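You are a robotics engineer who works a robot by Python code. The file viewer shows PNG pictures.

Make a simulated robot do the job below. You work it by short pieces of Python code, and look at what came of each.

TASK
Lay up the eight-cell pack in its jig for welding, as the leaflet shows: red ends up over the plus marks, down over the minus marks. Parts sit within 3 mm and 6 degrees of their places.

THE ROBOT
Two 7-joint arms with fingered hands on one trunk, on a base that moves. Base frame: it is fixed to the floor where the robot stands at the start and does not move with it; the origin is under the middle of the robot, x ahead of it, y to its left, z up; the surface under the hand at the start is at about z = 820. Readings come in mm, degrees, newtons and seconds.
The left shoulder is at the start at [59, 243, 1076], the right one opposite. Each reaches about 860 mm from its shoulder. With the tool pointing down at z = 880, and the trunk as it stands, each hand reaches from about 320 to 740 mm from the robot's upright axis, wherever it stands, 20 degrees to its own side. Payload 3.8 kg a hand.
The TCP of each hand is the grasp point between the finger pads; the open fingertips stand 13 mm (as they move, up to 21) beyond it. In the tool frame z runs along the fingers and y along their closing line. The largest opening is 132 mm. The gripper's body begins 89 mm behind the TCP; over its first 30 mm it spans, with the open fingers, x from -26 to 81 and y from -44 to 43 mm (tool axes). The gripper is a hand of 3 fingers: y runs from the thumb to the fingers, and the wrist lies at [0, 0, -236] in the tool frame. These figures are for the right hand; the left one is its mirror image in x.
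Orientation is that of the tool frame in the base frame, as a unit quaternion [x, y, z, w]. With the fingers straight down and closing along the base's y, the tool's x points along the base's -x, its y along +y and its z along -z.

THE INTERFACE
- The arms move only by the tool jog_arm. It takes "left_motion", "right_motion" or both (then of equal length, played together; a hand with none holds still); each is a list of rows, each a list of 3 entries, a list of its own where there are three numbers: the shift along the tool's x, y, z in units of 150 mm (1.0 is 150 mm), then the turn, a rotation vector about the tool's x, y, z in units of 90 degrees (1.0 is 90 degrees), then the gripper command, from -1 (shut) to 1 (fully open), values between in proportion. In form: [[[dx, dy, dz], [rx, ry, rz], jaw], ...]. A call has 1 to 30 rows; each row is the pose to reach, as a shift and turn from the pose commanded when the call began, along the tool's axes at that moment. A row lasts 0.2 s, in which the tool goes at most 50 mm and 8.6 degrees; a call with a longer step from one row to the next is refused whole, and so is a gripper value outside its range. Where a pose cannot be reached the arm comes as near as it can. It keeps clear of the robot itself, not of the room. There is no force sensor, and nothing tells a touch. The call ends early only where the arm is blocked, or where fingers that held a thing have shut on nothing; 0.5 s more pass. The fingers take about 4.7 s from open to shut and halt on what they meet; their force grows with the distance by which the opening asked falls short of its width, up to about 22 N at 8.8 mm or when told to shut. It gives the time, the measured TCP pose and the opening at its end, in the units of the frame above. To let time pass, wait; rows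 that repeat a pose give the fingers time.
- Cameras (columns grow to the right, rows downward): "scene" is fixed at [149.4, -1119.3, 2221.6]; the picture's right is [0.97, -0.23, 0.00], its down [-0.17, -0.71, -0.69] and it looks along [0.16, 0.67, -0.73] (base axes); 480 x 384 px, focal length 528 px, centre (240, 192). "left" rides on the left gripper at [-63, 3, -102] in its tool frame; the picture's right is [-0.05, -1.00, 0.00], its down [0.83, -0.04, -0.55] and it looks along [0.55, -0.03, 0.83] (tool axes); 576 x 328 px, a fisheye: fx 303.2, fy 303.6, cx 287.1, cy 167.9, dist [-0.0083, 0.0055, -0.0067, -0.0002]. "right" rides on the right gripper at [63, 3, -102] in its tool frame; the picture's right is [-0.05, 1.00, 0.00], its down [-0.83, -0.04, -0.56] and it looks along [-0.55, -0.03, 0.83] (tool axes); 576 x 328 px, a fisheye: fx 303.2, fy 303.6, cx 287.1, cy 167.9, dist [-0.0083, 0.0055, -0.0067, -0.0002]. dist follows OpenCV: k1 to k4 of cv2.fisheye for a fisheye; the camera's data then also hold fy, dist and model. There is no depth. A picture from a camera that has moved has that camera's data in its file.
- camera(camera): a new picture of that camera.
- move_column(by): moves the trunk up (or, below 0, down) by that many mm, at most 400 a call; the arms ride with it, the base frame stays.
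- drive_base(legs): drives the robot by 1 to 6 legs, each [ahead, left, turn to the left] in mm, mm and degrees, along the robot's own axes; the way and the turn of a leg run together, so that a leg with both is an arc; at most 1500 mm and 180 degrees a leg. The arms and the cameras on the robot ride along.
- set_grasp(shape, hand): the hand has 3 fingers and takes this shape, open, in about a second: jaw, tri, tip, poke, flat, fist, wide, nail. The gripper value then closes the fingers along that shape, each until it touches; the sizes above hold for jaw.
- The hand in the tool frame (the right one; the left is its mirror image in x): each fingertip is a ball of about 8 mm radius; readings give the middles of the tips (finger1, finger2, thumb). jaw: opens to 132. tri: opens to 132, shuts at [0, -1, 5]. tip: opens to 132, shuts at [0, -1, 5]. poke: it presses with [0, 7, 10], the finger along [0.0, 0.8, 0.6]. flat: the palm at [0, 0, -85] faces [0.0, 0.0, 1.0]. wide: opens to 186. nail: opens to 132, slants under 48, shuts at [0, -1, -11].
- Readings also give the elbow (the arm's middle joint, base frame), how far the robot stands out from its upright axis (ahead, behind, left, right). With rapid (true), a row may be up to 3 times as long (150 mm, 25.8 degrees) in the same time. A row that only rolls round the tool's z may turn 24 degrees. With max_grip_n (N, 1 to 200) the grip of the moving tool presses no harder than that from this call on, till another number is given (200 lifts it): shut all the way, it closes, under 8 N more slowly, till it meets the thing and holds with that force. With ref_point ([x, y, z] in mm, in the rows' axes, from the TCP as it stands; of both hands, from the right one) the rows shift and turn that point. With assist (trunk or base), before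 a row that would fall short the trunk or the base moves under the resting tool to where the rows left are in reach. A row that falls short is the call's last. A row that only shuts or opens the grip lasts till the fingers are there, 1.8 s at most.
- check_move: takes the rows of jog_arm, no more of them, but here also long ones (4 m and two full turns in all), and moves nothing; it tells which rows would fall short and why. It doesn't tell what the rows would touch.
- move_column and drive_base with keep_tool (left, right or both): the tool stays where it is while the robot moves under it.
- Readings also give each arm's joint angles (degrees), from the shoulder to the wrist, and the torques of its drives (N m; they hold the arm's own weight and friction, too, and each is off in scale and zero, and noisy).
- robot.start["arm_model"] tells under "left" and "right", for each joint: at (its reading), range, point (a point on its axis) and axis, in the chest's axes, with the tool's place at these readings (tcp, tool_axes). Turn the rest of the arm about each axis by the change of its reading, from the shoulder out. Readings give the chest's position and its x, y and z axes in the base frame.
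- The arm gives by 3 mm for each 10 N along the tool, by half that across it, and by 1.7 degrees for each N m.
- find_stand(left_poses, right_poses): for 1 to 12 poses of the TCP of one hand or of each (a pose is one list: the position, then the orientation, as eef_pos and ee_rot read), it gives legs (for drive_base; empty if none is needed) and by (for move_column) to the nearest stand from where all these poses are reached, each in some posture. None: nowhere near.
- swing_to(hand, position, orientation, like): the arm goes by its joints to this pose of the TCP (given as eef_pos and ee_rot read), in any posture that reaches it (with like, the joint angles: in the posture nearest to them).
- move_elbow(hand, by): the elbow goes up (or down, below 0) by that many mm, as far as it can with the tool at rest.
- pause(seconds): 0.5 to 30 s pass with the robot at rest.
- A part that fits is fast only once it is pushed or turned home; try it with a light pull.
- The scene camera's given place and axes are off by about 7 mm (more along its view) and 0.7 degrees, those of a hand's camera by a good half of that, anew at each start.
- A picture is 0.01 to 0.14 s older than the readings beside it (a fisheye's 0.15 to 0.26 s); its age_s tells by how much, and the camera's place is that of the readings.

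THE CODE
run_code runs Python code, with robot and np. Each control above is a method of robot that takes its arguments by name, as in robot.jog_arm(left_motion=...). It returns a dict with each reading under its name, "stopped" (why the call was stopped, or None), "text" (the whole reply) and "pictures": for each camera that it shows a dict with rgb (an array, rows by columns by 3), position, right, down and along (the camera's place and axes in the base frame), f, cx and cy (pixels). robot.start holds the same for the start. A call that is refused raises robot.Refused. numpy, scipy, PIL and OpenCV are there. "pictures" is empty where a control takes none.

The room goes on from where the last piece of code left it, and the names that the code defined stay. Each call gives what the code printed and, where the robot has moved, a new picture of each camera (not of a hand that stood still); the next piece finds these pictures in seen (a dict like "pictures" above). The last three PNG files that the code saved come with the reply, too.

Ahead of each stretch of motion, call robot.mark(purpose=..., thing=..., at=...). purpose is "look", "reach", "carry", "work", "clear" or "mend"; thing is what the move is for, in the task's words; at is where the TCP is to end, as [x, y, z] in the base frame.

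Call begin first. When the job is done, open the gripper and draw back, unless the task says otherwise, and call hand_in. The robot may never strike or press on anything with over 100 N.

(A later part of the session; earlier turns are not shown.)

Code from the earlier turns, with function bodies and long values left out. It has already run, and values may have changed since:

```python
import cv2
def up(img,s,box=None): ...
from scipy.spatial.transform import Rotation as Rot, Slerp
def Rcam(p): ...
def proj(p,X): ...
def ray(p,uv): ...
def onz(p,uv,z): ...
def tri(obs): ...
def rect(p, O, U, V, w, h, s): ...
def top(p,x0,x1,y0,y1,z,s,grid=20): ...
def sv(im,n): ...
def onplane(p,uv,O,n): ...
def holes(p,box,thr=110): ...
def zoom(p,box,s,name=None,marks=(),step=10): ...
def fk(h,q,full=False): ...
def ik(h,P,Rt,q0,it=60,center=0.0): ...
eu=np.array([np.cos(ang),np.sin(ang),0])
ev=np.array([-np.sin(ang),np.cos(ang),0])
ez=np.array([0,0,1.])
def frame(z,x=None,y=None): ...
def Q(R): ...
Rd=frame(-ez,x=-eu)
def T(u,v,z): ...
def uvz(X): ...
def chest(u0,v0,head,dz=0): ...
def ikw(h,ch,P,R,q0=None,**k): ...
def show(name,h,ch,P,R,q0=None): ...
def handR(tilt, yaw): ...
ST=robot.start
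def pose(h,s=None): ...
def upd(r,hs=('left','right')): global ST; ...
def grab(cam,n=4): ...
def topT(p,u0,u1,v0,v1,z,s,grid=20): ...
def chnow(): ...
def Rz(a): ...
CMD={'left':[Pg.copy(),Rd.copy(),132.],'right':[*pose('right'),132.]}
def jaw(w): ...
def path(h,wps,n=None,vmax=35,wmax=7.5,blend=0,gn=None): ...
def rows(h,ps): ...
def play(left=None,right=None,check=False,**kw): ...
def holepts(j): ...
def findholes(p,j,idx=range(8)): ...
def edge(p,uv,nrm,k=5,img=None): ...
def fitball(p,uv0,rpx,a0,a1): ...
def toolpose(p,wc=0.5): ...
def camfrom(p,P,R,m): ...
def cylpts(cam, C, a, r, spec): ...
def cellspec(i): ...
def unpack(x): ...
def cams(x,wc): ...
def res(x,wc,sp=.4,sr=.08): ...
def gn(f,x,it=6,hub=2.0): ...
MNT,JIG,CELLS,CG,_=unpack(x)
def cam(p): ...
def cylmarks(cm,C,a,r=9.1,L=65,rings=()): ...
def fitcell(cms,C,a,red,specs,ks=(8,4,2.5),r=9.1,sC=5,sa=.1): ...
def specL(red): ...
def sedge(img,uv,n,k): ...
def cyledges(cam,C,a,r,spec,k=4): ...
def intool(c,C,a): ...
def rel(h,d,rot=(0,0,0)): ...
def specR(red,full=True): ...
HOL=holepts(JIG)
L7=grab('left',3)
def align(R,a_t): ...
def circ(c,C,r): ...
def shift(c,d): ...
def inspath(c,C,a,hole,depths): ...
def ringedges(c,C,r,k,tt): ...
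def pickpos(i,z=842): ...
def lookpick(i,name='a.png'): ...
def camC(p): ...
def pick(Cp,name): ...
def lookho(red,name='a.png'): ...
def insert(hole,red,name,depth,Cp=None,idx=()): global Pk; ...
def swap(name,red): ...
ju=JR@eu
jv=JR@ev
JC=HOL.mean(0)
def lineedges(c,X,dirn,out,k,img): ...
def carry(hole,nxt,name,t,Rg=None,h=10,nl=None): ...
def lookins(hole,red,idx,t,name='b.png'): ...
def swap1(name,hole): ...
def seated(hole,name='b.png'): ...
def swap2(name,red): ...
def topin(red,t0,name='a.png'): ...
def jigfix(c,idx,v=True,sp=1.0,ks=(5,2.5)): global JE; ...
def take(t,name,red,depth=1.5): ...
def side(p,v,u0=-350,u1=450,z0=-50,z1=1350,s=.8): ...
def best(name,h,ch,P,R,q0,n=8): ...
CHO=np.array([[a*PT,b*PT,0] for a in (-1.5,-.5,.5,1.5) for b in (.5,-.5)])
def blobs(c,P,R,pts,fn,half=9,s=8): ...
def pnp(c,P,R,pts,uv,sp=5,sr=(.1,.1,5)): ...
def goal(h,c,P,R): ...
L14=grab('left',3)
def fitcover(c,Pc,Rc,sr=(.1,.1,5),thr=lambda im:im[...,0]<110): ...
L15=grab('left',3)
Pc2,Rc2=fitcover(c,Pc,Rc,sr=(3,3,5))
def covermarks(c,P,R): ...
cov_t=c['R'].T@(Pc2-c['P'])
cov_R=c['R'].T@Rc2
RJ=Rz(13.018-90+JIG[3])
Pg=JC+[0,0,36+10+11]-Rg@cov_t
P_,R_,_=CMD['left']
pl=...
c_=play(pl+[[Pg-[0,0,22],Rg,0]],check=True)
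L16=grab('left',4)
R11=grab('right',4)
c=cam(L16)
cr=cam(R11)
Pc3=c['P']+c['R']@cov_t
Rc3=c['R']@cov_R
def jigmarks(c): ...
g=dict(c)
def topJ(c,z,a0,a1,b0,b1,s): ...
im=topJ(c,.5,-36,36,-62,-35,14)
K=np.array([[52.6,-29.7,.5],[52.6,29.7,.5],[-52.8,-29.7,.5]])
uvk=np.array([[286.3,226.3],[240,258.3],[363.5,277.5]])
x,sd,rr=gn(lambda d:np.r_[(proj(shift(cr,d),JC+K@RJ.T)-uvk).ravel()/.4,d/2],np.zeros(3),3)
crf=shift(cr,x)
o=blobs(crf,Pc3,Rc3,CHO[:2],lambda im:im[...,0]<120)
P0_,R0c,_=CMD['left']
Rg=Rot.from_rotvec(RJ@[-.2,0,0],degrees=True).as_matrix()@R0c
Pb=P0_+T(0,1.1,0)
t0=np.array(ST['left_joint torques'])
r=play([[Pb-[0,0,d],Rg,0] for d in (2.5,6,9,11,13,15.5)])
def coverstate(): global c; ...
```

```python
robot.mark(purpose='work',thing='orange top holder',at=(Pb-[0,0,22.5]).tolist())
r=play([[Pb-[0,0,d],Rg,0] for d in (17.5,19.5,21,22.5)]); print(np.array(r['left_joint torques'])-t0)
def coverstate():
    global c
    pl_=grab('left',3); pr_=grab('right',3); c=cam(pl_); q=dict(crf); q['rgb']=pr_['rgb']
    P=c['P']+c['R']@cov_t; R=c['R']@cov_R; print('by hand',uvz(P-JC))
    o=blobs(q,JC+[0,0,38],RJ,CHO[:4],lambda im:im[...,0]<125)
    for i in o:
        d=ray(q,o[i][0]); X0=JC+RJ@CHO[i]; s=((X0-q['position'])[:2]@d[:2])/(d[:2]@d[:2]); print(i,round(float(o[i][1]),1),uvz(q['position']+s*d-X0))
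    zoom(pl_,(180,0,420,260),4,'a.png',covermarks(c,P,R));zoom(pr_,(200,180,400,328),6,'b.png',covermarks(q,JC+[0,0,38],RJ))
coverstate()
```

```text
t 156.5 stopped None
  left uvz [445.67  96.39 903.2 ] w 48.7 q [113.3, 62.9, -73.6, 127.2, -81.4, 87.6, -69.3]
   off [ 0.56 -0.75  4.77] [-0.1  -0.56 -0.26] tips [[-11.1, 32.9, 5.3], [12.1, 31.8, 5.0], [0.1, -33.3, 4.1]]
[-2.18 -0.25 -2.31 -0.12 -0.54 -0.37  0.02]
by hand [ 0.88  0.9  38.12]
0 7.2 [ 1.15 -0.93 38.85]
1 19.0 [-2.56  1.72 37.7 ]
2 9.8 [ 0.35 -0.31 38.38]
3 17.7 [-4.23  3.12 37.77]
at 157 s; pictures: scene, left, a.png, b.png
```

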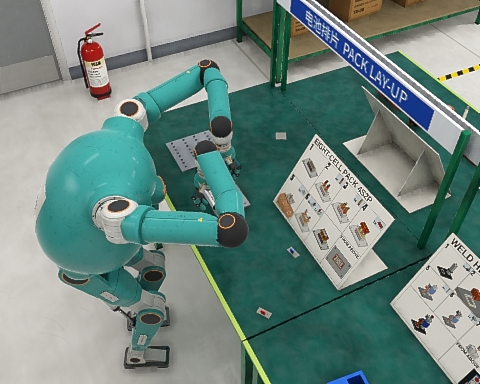

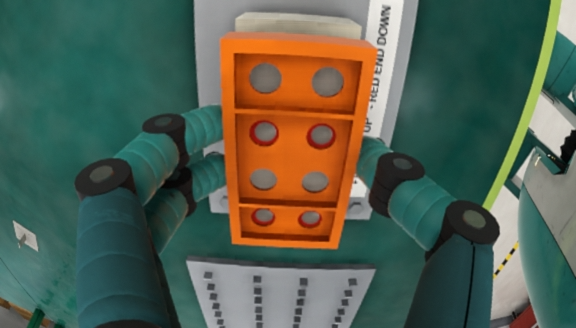

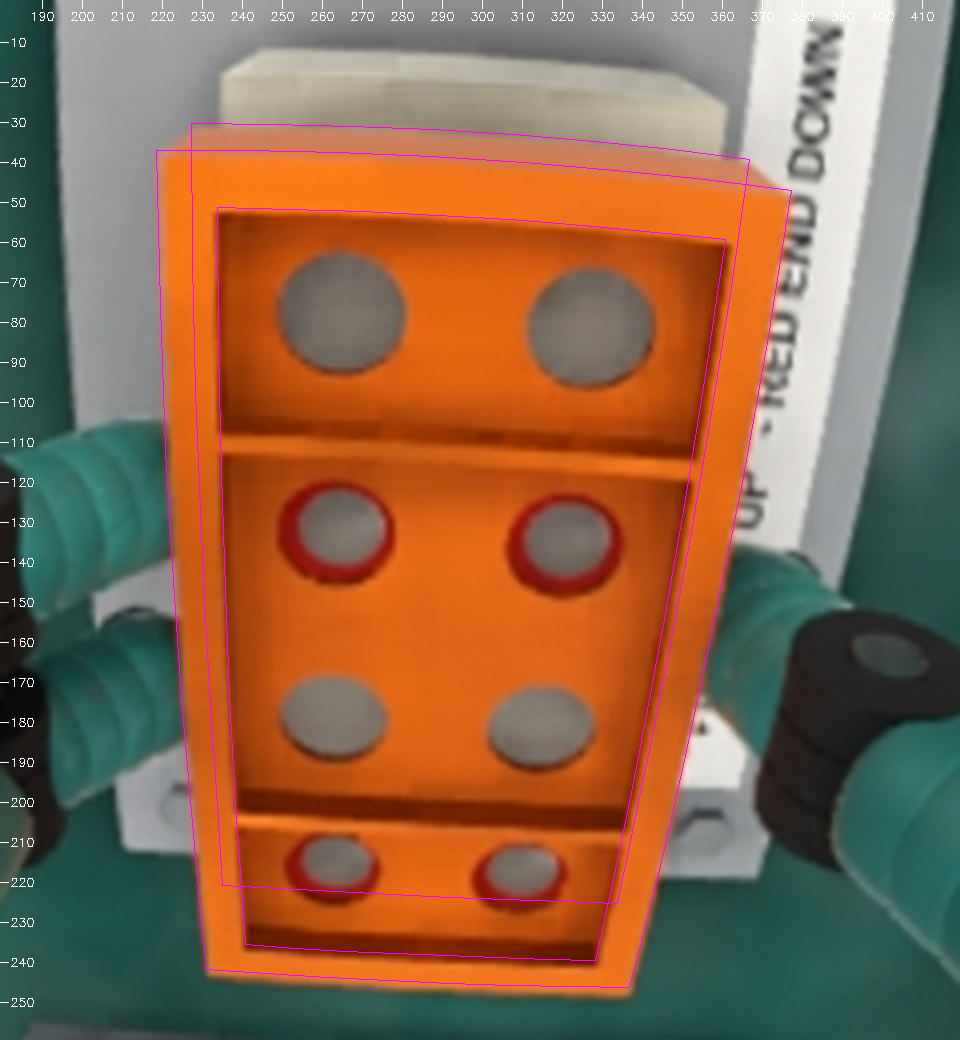

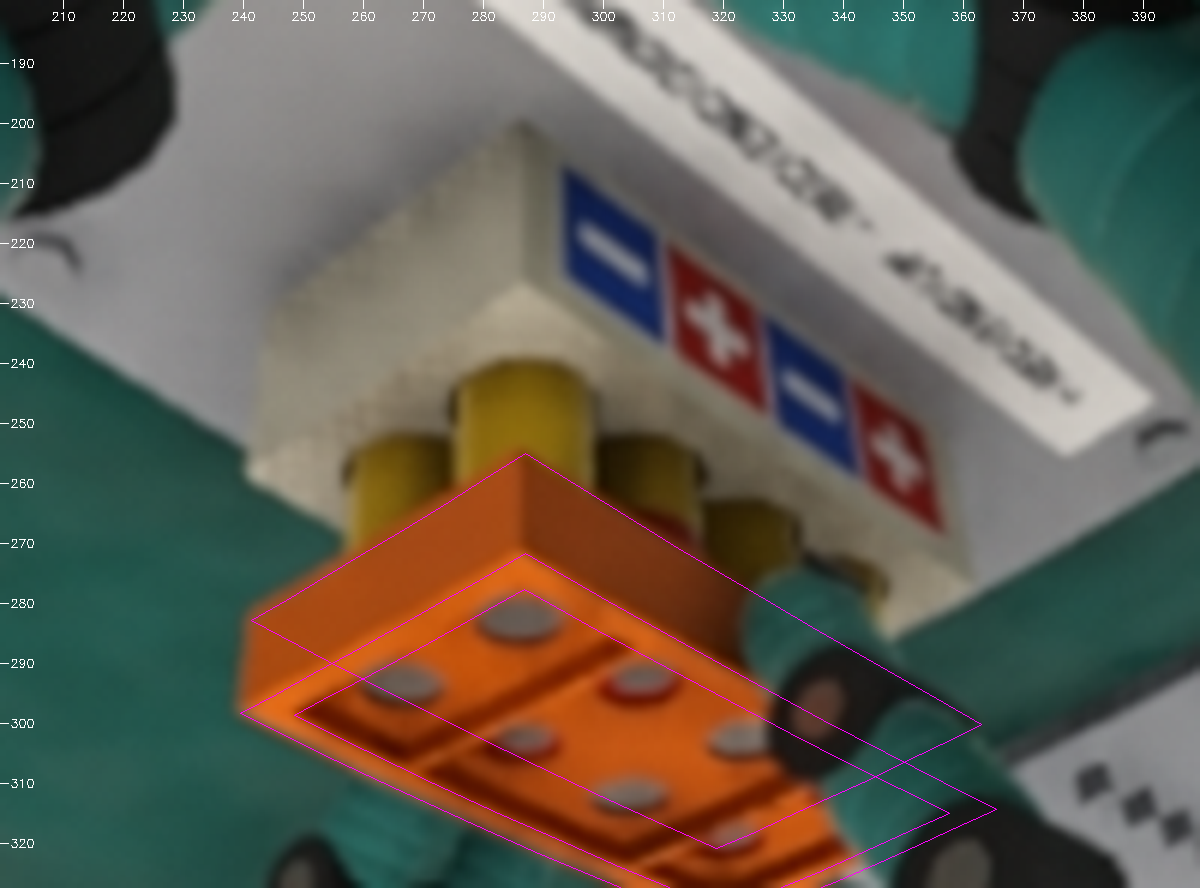

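```python
RB=Rz(63)@Rd; PB=T(794.5,288.5,872)
robot.mark(purpose='clear',thing='orange top holder',at=(Pb+[0,0,12]).tolist())
Pu=Pb-[0,0,19.3]
r=play([[Pu,Rg,0],[Pu,Rg,64]]); assert r['left_grip_width']>59
pl=path('left',[(Pb+[0,0,22],Rg,64),(T(740,270,915),Slerp([0,1],Rot.from_matrix([Rg,RB]))(.9).as_matrix(),18),(PB,RB,16)],blend=.8,vmax=24,wmax=8)
c_=play(pl+[[PB-[0,0,36],RB,16]],check=True); assert 'every row is in reach' in c_['text']
robot.mark(purpose='reach',thing='bridge plate',at=(PB-[0,0,36]).tolist())
r=play(pl)
L17=grab('left',5); R12=grab('right',4); c=cam(L17)
zoom(L17,(220,40,360,170),8,'a.png'); q=dict(crf); q['rgb']=R12['rgb']; zoom(R12,(200,180,400,328),6,'b.png',covermarks(q,JC+[0,0,38],RJ));
```

```text
t 157.8 stopped None
  left uvz [445.49  95.61 901.1 ] w 63.2 q [113.3, 62.8, -73.7, 127.2, -81.5, 87.6, -69.3]
   off [ 0.38 -1.53 -0.53] [ 0.08 -0.42 -0.1 ] tips [[-11.3, 39.5, 5.1], [12.2, 38.6, 4.7], [-0.5, -40.5, 4.1]]
25 every row is in reach
left fingertips at the last pose, as now bent (base frame): [[676.0, 480.0, 832.0], [670.0, 456.0, 832.0], [750.0, 449.0, 834.0]]
t 163.1 stopped None
  left uvz [796.94 285.72 873.  ] w 15.8 q [107.0, 65.7, -81.2, 49.9, -80.5, 86.9, 2.1]
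   off [ 2.44 -2.78  1.  ] [-0.06 -0.15 -0.15] tips [[-11.9, 15.5, 4.9], [12.0, 15.3, 5.0], [-0.2, -16.6, 4.3]]
at 163 s; pictures: scene, left, a.png, b.png
```

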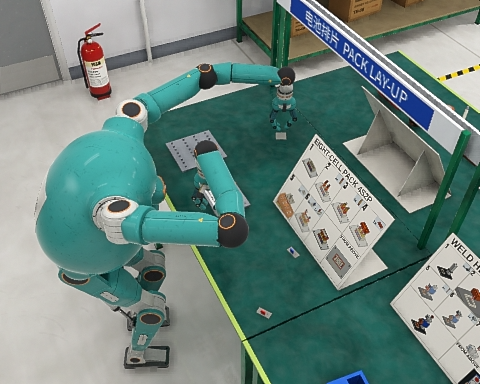

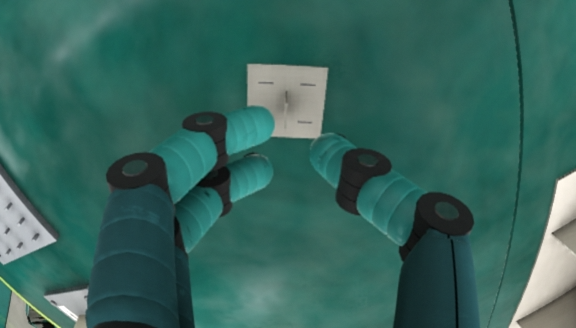

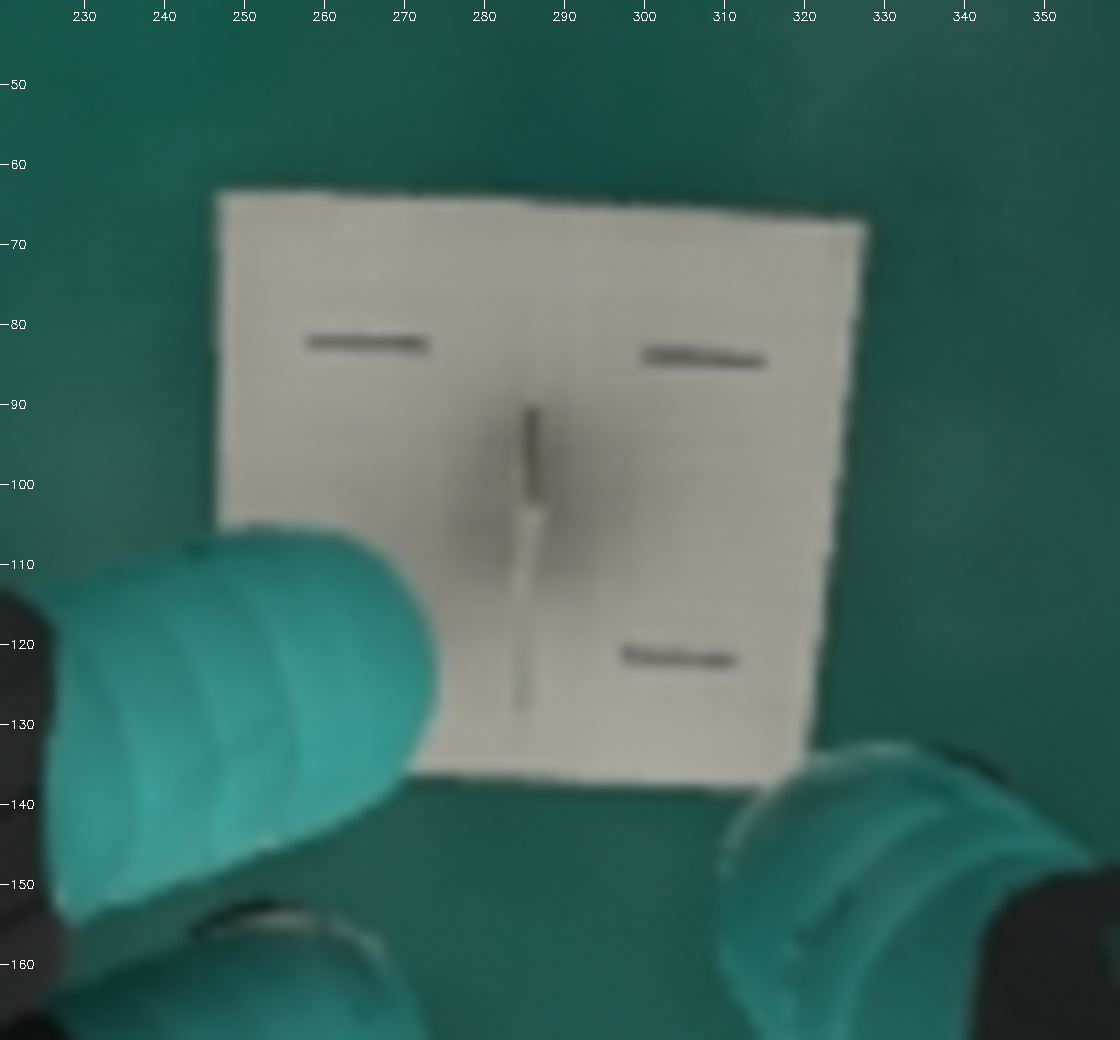

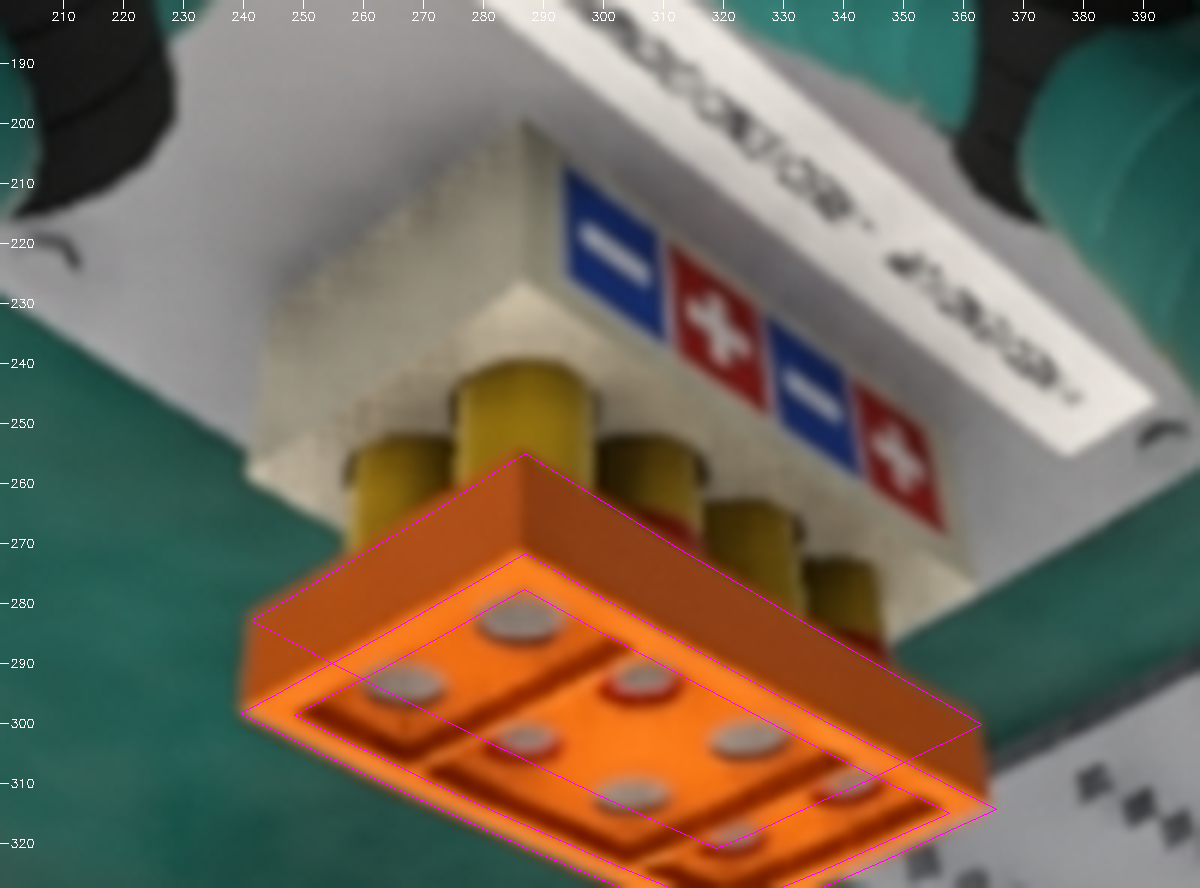

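```python
for z in (819,820,821,822):
    s_=onz(c,np.array([[265.4,82.4],[307.5,84.3],[304.3,121.7]]),z); k_=onz(c,np.array([[246.6,63.3],[328.2,67.0],[319.7,138.3]]),z)
    print(z,np.linalg.norm(np.diff(s_,axis=0),axis=1),np.linalg.norm(np.diff(k_,axis=0),axis=1),uvz((s_[0]+s_[2])/2),uvz((k_[0]+k_[2])/2))
def fitplate(c,P,R,a,b,ks=(6,3,2),sp=(5,5,.01),sr=(.01,.01,5),sides='xXyY',chan=lambda im:im[...,0],free=True,okf=None):
    x=np.zeros(8); img=chan(c['rgb'].astype(float))
    g=lambda x:(P+x[:3],R@Rot.from_rotvec(x[3:6],degrees=True).as_matrix())
    s=np.linspace(-.9,.9,15); o=np.ones(15)
    D={'X':(np.c_[o,s],0,1),'x':(np.c_[-o,s],0,-1),'Y':(np.c_[s,o],1,1),'y':(np.c_[s,-o],1,-1)}
    pts=lambda x,q:g(x)[0]+np.c_[q*[a+x[6],b+x[7]],0*q[:,0]]@g(x)[1].T
    for k in ks:
        E=[]
        for sd_ in sides:
            q,ax,sg=D[sd_]; Rr=g(x)[1]
            e,n,gg,ci,co,ok=lineedges(c,pts(x,q),Rr[:,1-ax],sg*Rr[:,ax],k,img); ok&=(gg>8)&(np.abs(ci[:,0]-ci[:,1])<30)&(np.abs(ci[:,0]-ci[:,2])<45)&(ci[:,0]>85)
            if okf: ok&=okf(ci,co)
            E.append((q[ok],e[ok],n[ok]))
        q,e,n=[np.concatenate(z) for z in zip(*E)]
        x,sd,rr=gn(lambda x:np.r_[((proj(c,pts(x,q))-e)*n).sum(1)/.3,x[:3]/np.array(sp),x[3:6]/np.array(sr),x[6:]/(3 if free else .01)],x,6,1)
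    P2,R2_=g(x); print('plate',uvz(P2),'yaw %.2f'%np.degrees(np.arctan2(R2_[:,0]@ev,R2_[:,0]@eu)),'tilt',uvz(R2_[:,2])[:2]*57.3,'size',2*(np.array([a,b])+x[6:]),'n',[len(z[0]) for z in E],'res %.2f'%(np.median(np.abs(rr))*.3))
    return P2,R2_
Pb0=T(795,288,820.5); Rb0=Rz(13.02+63)
for p in (L7,L14,L15,L16,L17): Pbr,Rbr=fitplate(cam(p),Pb0,Rb0,21,21)
for uv in ([286,90.5],[285.8,103],[284.5,129.5]): print((onplane(c,uv,Pbr+Rbr[:,0]*(7 if uv[1]<110 else -7),Rbr[:,0])-Pbr)@Rbr,(onz(c,np.array(uv),820.5)-Pbr)@Rbr)
ims=[]
for p in (L7,L14,L15):
    cc=cam(p); P_,R_=fitplate(cc,Pb0,Rb0,21,21); im=rect(cc,P_-20*R_[:,0]+30*ez,R_[:,0],-ez,40,40,12).copy()
    for a in range(0,41,5):
        for b in range(0,41,5): cv2.circle(im,(a*12,b*12),1,(255,0,255),-1)
    ims.append(im)
sv(np.hstack(ims),'a.png'); print(uvz(c['P']))
```

```text
819 [22.89 22.75] [43.51 43.75] [795.82 289.4  819.  ] [795.76 289.56 819.  ]
820 [22.75 22.6 ] [43.24 43.48] [795.99 289.76 820.  ] [795.92 289.92 820.  ]
821 [22.61 22.46] [42.96 43.2 ] [796.15 290.12 821.  ] [796.09 290.28 821.  ]
822 [22.46 22.32] [42.69 42.93] [796.32 290.48 822.  ] [796.25 290.64 822.  ]
plate [795.01 288.97 820.5 ] yaw 62.58 tilt [0. 0.] size [43.82 43.38] n [15, 15, 15, 15] res 0.01
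plate [794.08 287.4  820.5 ] yaw 62.69 tilt [ 0. -0.] size [43.07 42.36] n [15, 13, 15, 15] res 0.02
plate [795.2 291.1 820.5] yaw 62.59 tilt [ 0. -0.] size [43.69 42.93] n [15, 13, 15, 15] res 0.03
plate [795.25 288.36 820.5 ] yaw 63.20 tilt [ 0. -0.] size [43.97 43.07] n [14, 14, 14, 15] res 0.07
plate [796.04 289.99 820.5 ] yaw 63.04 tilt [0. 0.] size [43.26 42.72] n [10, 15, 15, 9] res 0.11
[ 7.   -0.   -0.08] [ 7.03 -0.    0.  ]
[ 7.    0.07 18.43] [-0.34 -0.27  0.  ]
[-7.    0.02 19.56] [-16.85  -0.34  -0.  ]
plate [795.01 288.97 820.5 ] yaw 62.58 tilt [0. 0.] size [43.82 43.38] n [15, 15, 15, 15] res 0.01
plate [794.08 287.4  820.5 ] yaw 62.69 tilt [ 0. -0.] size [43.07 42.36] n [15, 13, 15, 15] res 0.02
plate [795.2 291.1 820.5] yaw 62.59 tilt [ 0. -0.] size [43.69 42.93] n [15, 13, 15, 15] res 0.03
[796.68 286.05 873.03]
at 163 s; pictures: a.png
```

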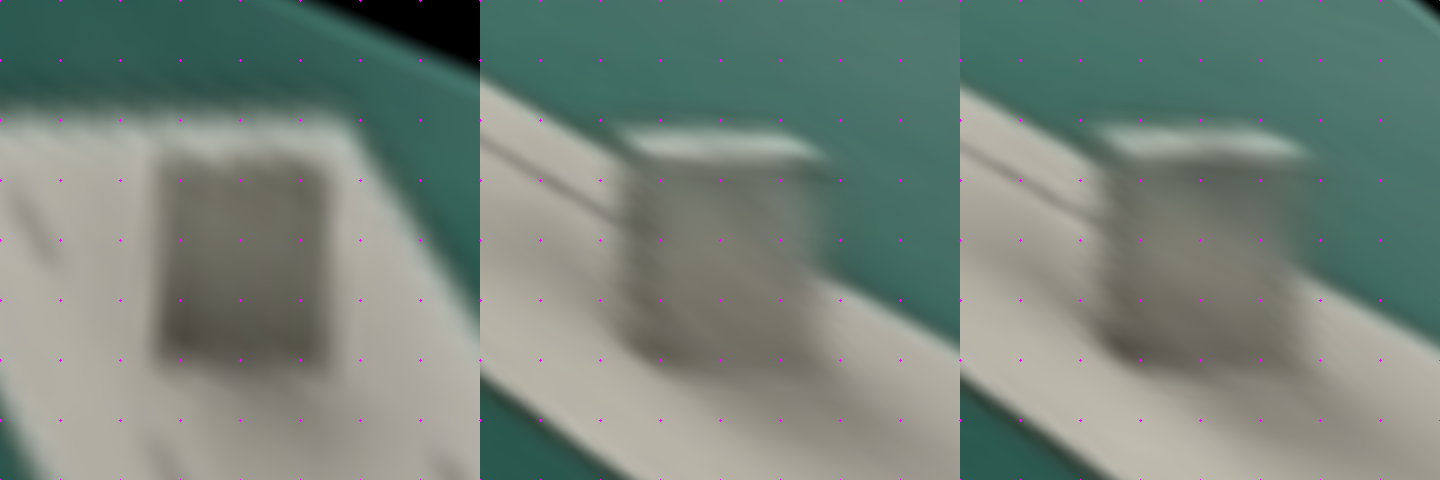

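```python
Rt=frame(-ez,x=-Rbr[:,0]); Pg,Rg=goal('left',c,Pbr+[0,0,16.8],Rt); Rg=Slerp([0,1],Rot.from_matrix([Rg,Rt]))(.4).as_matrix(); print(uvz(Pg))
t0=np.array(ST['left_joint torques'])
r=play(path('left',[(Pg+[0,0,20],Rg,16),(Pg,Rg,16)],n=6,blend=.3,vmax=25)); print(np.array(r['left_joint torques'])-t0)
L18=grab('left',4); c=cam(L18)
P2,R2_=fitplate(c,Pbr,Rbr,21.6,21.33,sp=(3,3,1.5),free=False); print('in tool',c['R'].T@(P2-c['P']))
def platemarks(c,P,R,a,b):
    K=np.array([[a,b,0],[a,-b,0],[-a,-b,0],[-a,b,0],[a,b,0]]); return [proj(c,P+np.concatenate([np.linspace(K[i],K[i+1],8) for i in range(4)])@R.T)]
zoom(L18,(210,70,370,220),7,'a.png',platemarks(c,P2,R2_,21.6,21.33));
```

```text
[793.87 292.43 836.27]
t 164.6 stopped None
  left uvz [794.98 290.08 837.7 ] w 15.8 q [103.4, 65.5, -81.2, 50.6, -80.7, 83.2, 2.1]
   off [ 1.11 -2.36  1.43] [-0.02 -0.34 -0.23] tips [[-11.9, 15.5, 4.9], [12.0, 15.3, 5.0], [-0.2, -16.6, 4.3]]
[-0.21 -0.26  0.47 -0.49  0.11 -0.02 -0.07]
plate [794.33 289.75 819.68] yaw 62.72 tilt [ 0. -0.] size [43.2  42.66] n [9, 15, 5, 1] res 0.11
in tool [ 0.77 -0.1  18.12]
at 165 s; pictures: scene, left, a.png
```

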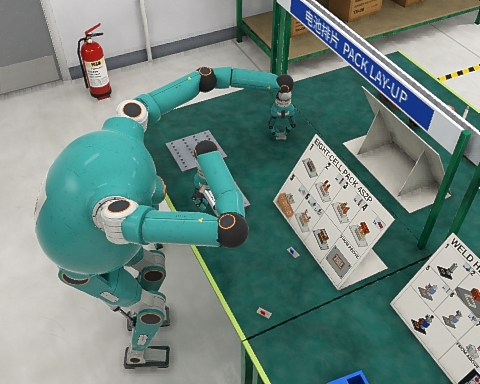

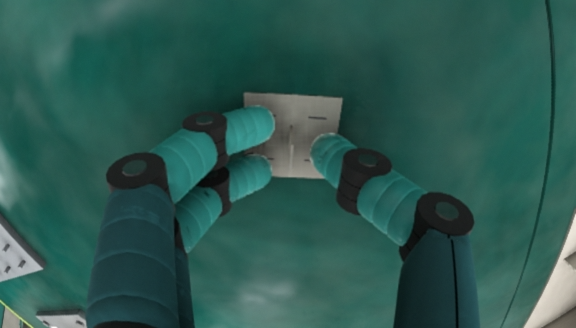

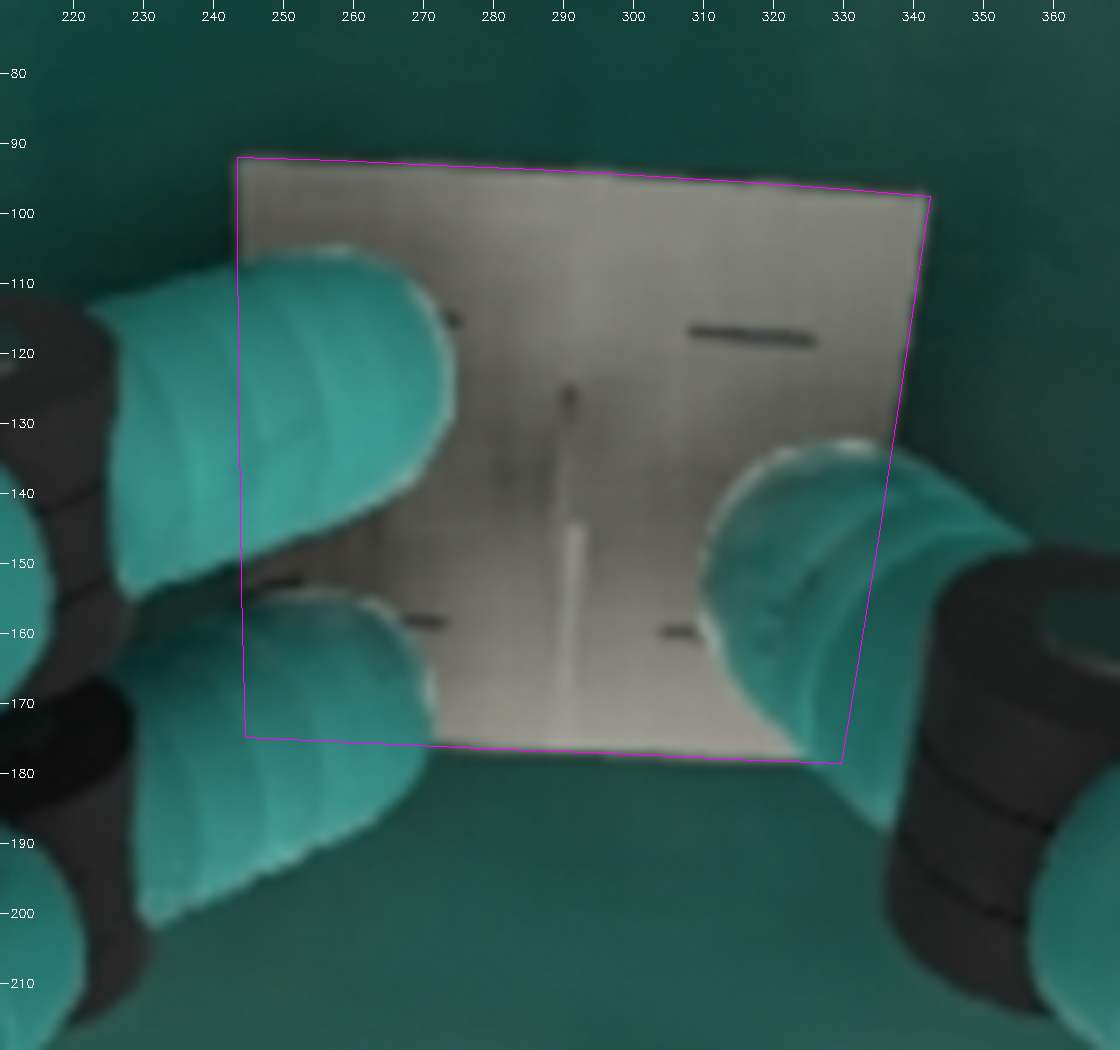

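```python
P_,R_=rel('left',[1.2,0,1.2]); t0=np.array(ST['left_joint torques'])
r=play([[P_,R_,16],[P_,R_,0]],max_grip_n=8); print(np.array(r['left_joint torques'])-t0)
L19=grab('left',4); c=cam(L19)
P2,R2_=fitplate(c,P2,R2_,21.6,21.33,sp=(3,3,1.5),sr=(3,3,5),free=False); print('in tool',c['R'].T@(P2-c['P']))
zoom(L19,(210,70,370,220),7,'a.png',platemarks(c,P2,R2_,21.6,21.33));
```

```text
t 165.8 stopped None
  left uvz [793.57 291.12 838.8 ] w 0.0 q [103.4, 65.4, -81.2, 50.8, -80.7, 83.1, 2.3]
   off [ 0.25 -0.24  3.73] [-0.02 -0.34 -0.23] tips [[-12.1, 8.5, 5.2], [11.6, 6.0, 6.2], [-0.1, -6.7, 3.5]]
[ 0.13  0.45 -0.16  0.36  0.01  0.06  0.03]
plate [793.19 291.29 821.62] yaw 67.96 tilt [-1.09 -1.18] size [43.2  42.66] n [2, 15, 9, 2] res 0.15
in tool [-0.49  0.98 16.18]
at 166 s; pictures: scene, left, a.png
```

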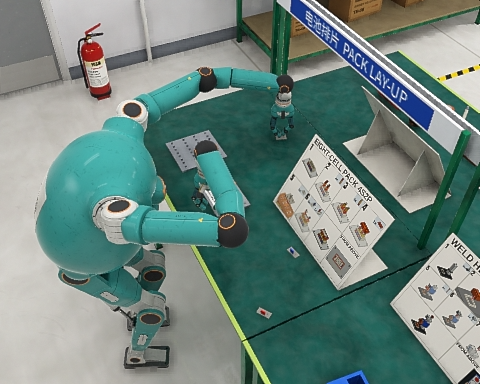

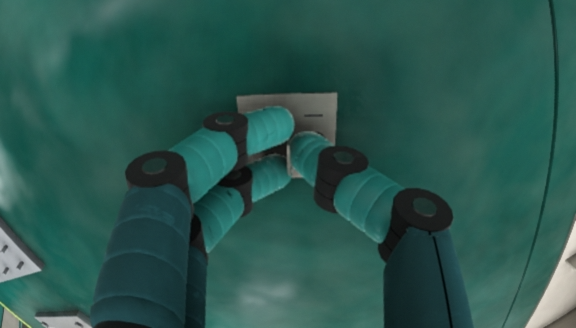

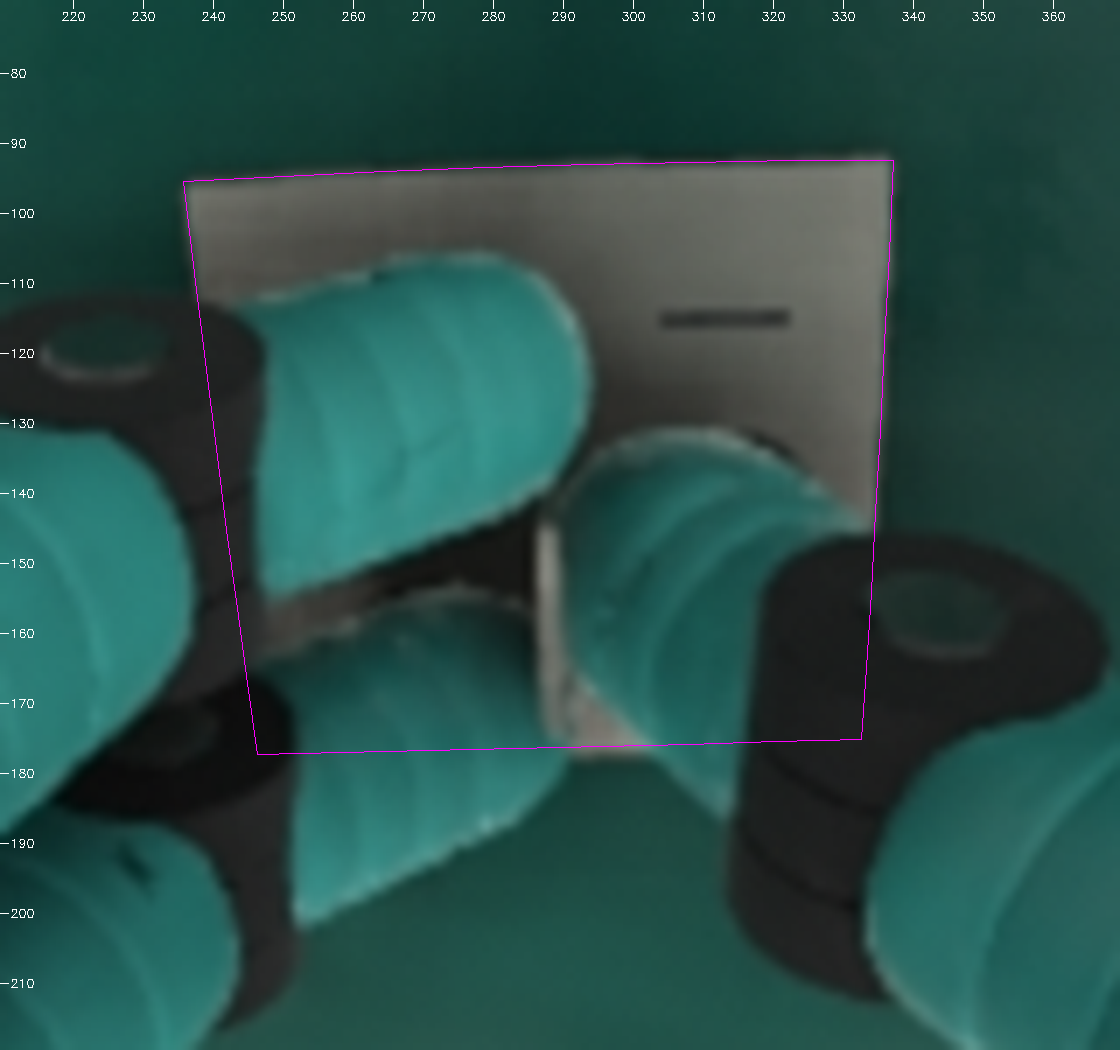

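```python
robot.mark(purpose='carry',thing='bridge plate',at=(JC+[0,0,38+17]).tolist())
r=play([[P_+[0,0,d],R_,0] for d in (3,9,17,26,34)])
L20=grab('left',4); c0=c; c=cam(L20)
P3,R3_=fitplate(c,c['P']+c['R']@c0['R'].T@(P2-c0['P']),R2_,21.6,21.33,sp=(3,3,1.5),sr=(3,3,5),free=False); print('in tool',c['R'].T@(P3-c['P']))
zoom(L20,(210,70,370,220),7,'a.png',platemarks(c,P3,R3_,21.6,21.33));
```

```text
t 167.3 stopped None
  left uvz [794.19 289.34 871.7 ] w 0.0 q [106.5, 66.3, -80.7, 50.7, -80.8, 86.7, 2.3]
   off [ 0.87 -2.03  2.63] [-0.02 -0.34 -0.23] tips [[-13.1, 5.5, 5.3], [11.5, 4.7, 5.5], [-0.2, -6.0, 3.4]]
plate [793.72 290.7  855.25] yaw 67.98 tilt [-1.09 -1.18] size [43.2  42.66] n [0, 0, 1, 0] res 0.00
in tool [-0.49  1.04 16.18]
at 167 s; pictures: scene, left, a.png
```

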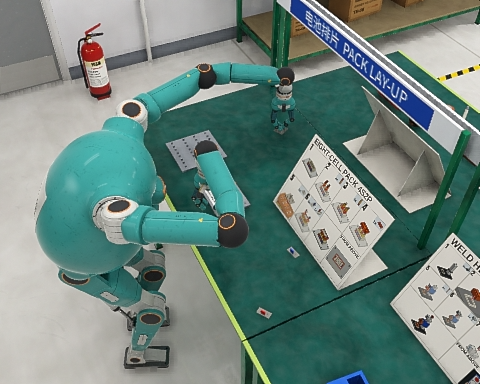

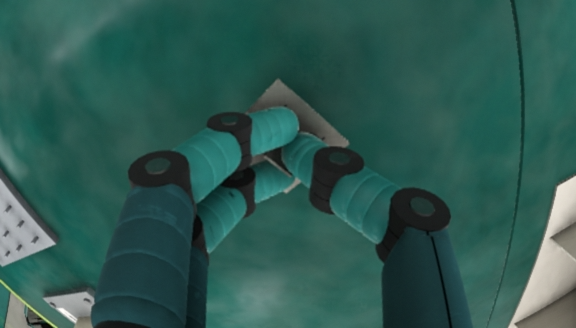

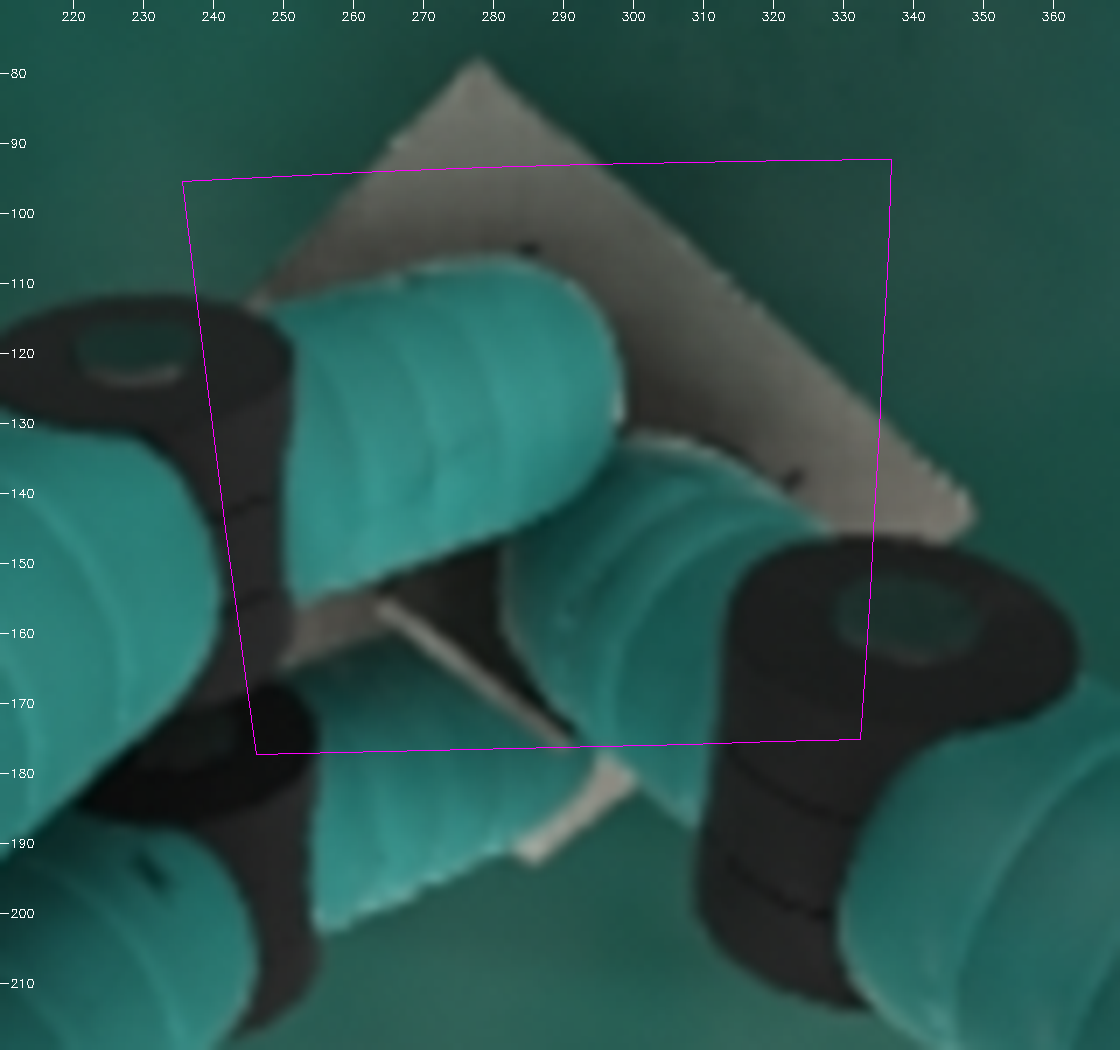

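```python
Rg0=Rz(13.02+63+48)
K=np.array([[21.5,-21.2,0],[-21.5,-21.2,0],[-21.5,21.2,0],[7,0,18],[-7,0,18]]); uvk=np.array([[277.7,77.5],[349.8,143.5],[285.5,193.3],[263.2,155.8],[291.5,175.5]])
P3,R3_,e=pnp(c,c['P']+c['R']@[3,3,17],Rg0,K,uvk,sp=5,sr=(10,10,10)); print(e,uvz(P3),uvz(R3_[:,2])*57.3,np.degrees(np.arctan2(R3_[:,0]@ev,R3_[:,0]@eu)),c['R'].T@(P3-c['P']))
print(proj(c,P3+K@R3_.T)-uvk)
P4,R4_=fitplate(c,P3,R3_,21.6,21.33,sp=(3,3,1.5),sr=(3,3,5),free=False,ks=(3,2)); print('in tool',c['R'].T@(P4-c['P']))
def bridgemarks(c,P,R):
    return platemarks(c,P,R,21.5,21.2)+[proj(c,P+np.array([[7,0,0],[7,0,18],[-7,0,18],[-7,0,0]])@R.T)]+[proj(c,P+np.array([[a*11.3,b*11.3-4,0],[a*11.3,b*11.3+4,0]])@R.T) for a in (1,-1) for b in (1,-1)]
L21=grab('left',4); print(np.abs(L21['rgb'][70:200,230:360].astype(float)-L20['rgb'][70:200,230:360]).mean())
zoom(L21,(210,70,370,220),7,'a.png',bridgemarks(c,P3,R3_));
```

```text
1.0436531943641967 [791.08 291.16 857.87] [-5.63 -0.53 57.02] 113.22126473044247 [ 0.3   3.6  13.55]
[[-0.11  0.1 ]
 [ 0.13 -0.17]
 [-0.04 -0.01]
 [ 0.96 -0.32]
 [-1.04  0.54]]
plate [791.01 290.84 857.39] yaw 113.53 tilt [-5.32 -1.28] size [43.2  42.66] n [5, 4, 12, 0] res 0.09
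in tool [ 0.61  3.52 14.03]
1.7245562130177514
at 167 s; pictures: a.png
```

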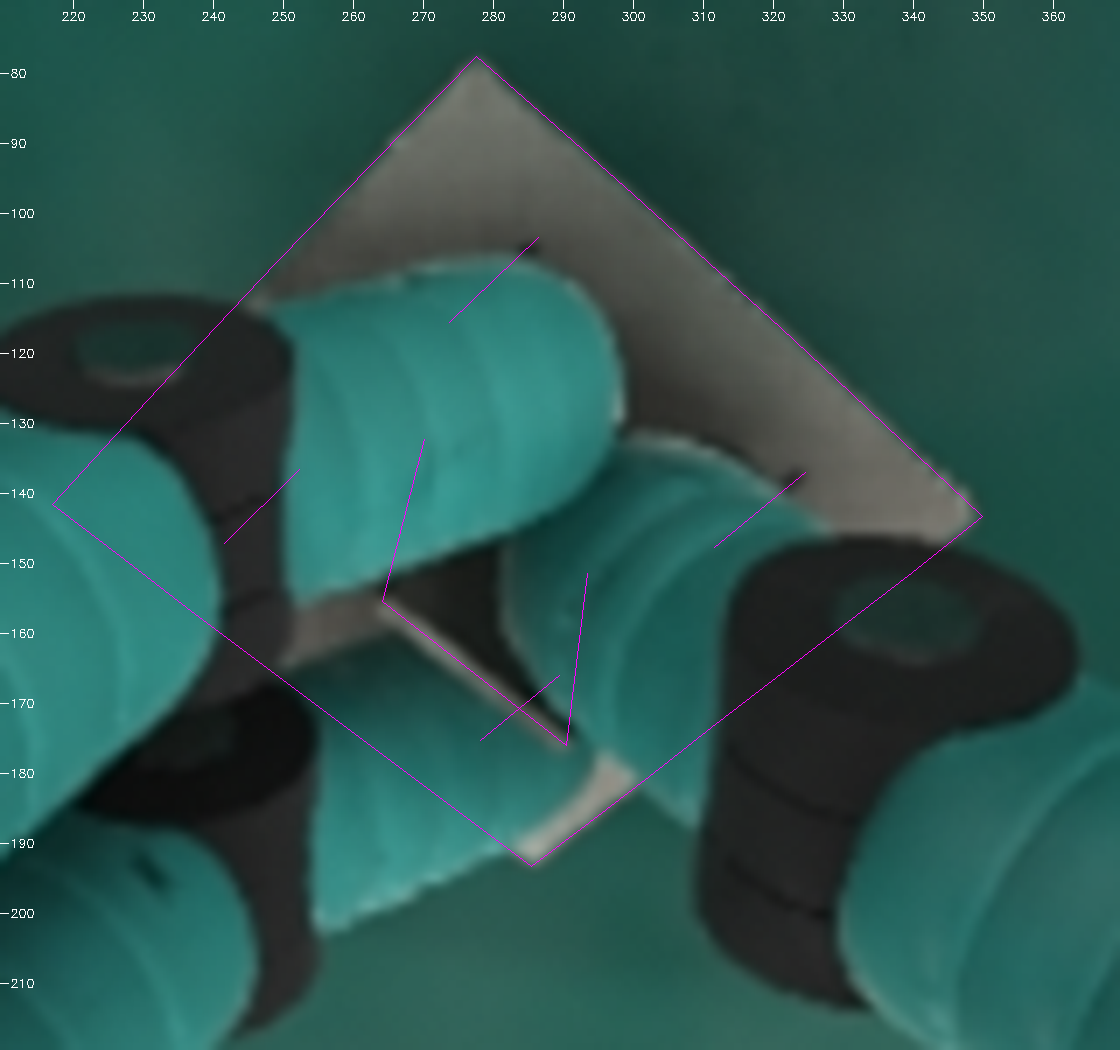

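```python
br_t=c['R'].T@((P3+P4)/2-c['P']); br_R=c['R'].T@Rot.from_matrix([R3_,R4_]).mean().as_matrix()
RP=Rz(13.018+JIG[3])
Rg=RP@br_R.T; Pg=JC+[0,0,50]-Rg@br_t-T(0.3,-1,0.5)
P_,R_,_=CMD['left']
sl=Slerp([0,1],Rot.from_matrix([R_,Rg]))
pl=path('left',[(P_+T(-50,-28,45),sl(.15).as_matrix(),0),(Pg+[0,0,22],Rg,0),(Pg,Rg,0)],blend=.8,vmax=22)
c_=play(pl+[[Pg-[0,0,14],Rg,0]],check=True); assert 'every row is in reach' in c_['text']
r=play(pl)
L22=grab('left',5);R13=grab('right',5); c=cam(L22); q=dict(crf); q['rgb']=R13['rgb']
P5=c['P']+c['R']@br_t; R5_=c['R']@br_R; print(uvz(P5-JC),Rot.from_matrix(RP.T@R5_).as_rotvec(degrees=True))
PCV=JC+[0,0,38]
zoom(L22,(170,30,420,230),6,'a.png',bridgemarks(c,P5,R5_)+covermarks(c,PCV,RJ)[::2]);zoom(R13,(220,230,390,328),8,'b.png',bridgemarks(q,P5,R5_)[:2]);
```

```text
24 every row is in reach
left fingertips at the last pose, as now bent (base frame): [[423.0, 188.0, 905.0], [404.0, 202.0, 907.0], [407.0, 187.0, 907.0]]
t 172.2 stopped None
  left uvz [441.86  92.34 923.7 ] w 0.0 q [118.7, 59.3, -74.6, 124.1, -76.8, 92.7, -28.4]
   off [-0.15 -1.96 -0.82] [-0.27 -0.25 -0.33] tips [[-13.1, 5.5, 5.3], [11.5, 4.7, 5.5], [-0.2, -6.0, 3.4]]
[-0.27 -0.71 48.25] [-0.17 -0.29 -0.21]
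at 172 s; pictures: scene, left, a.png, b.png
```

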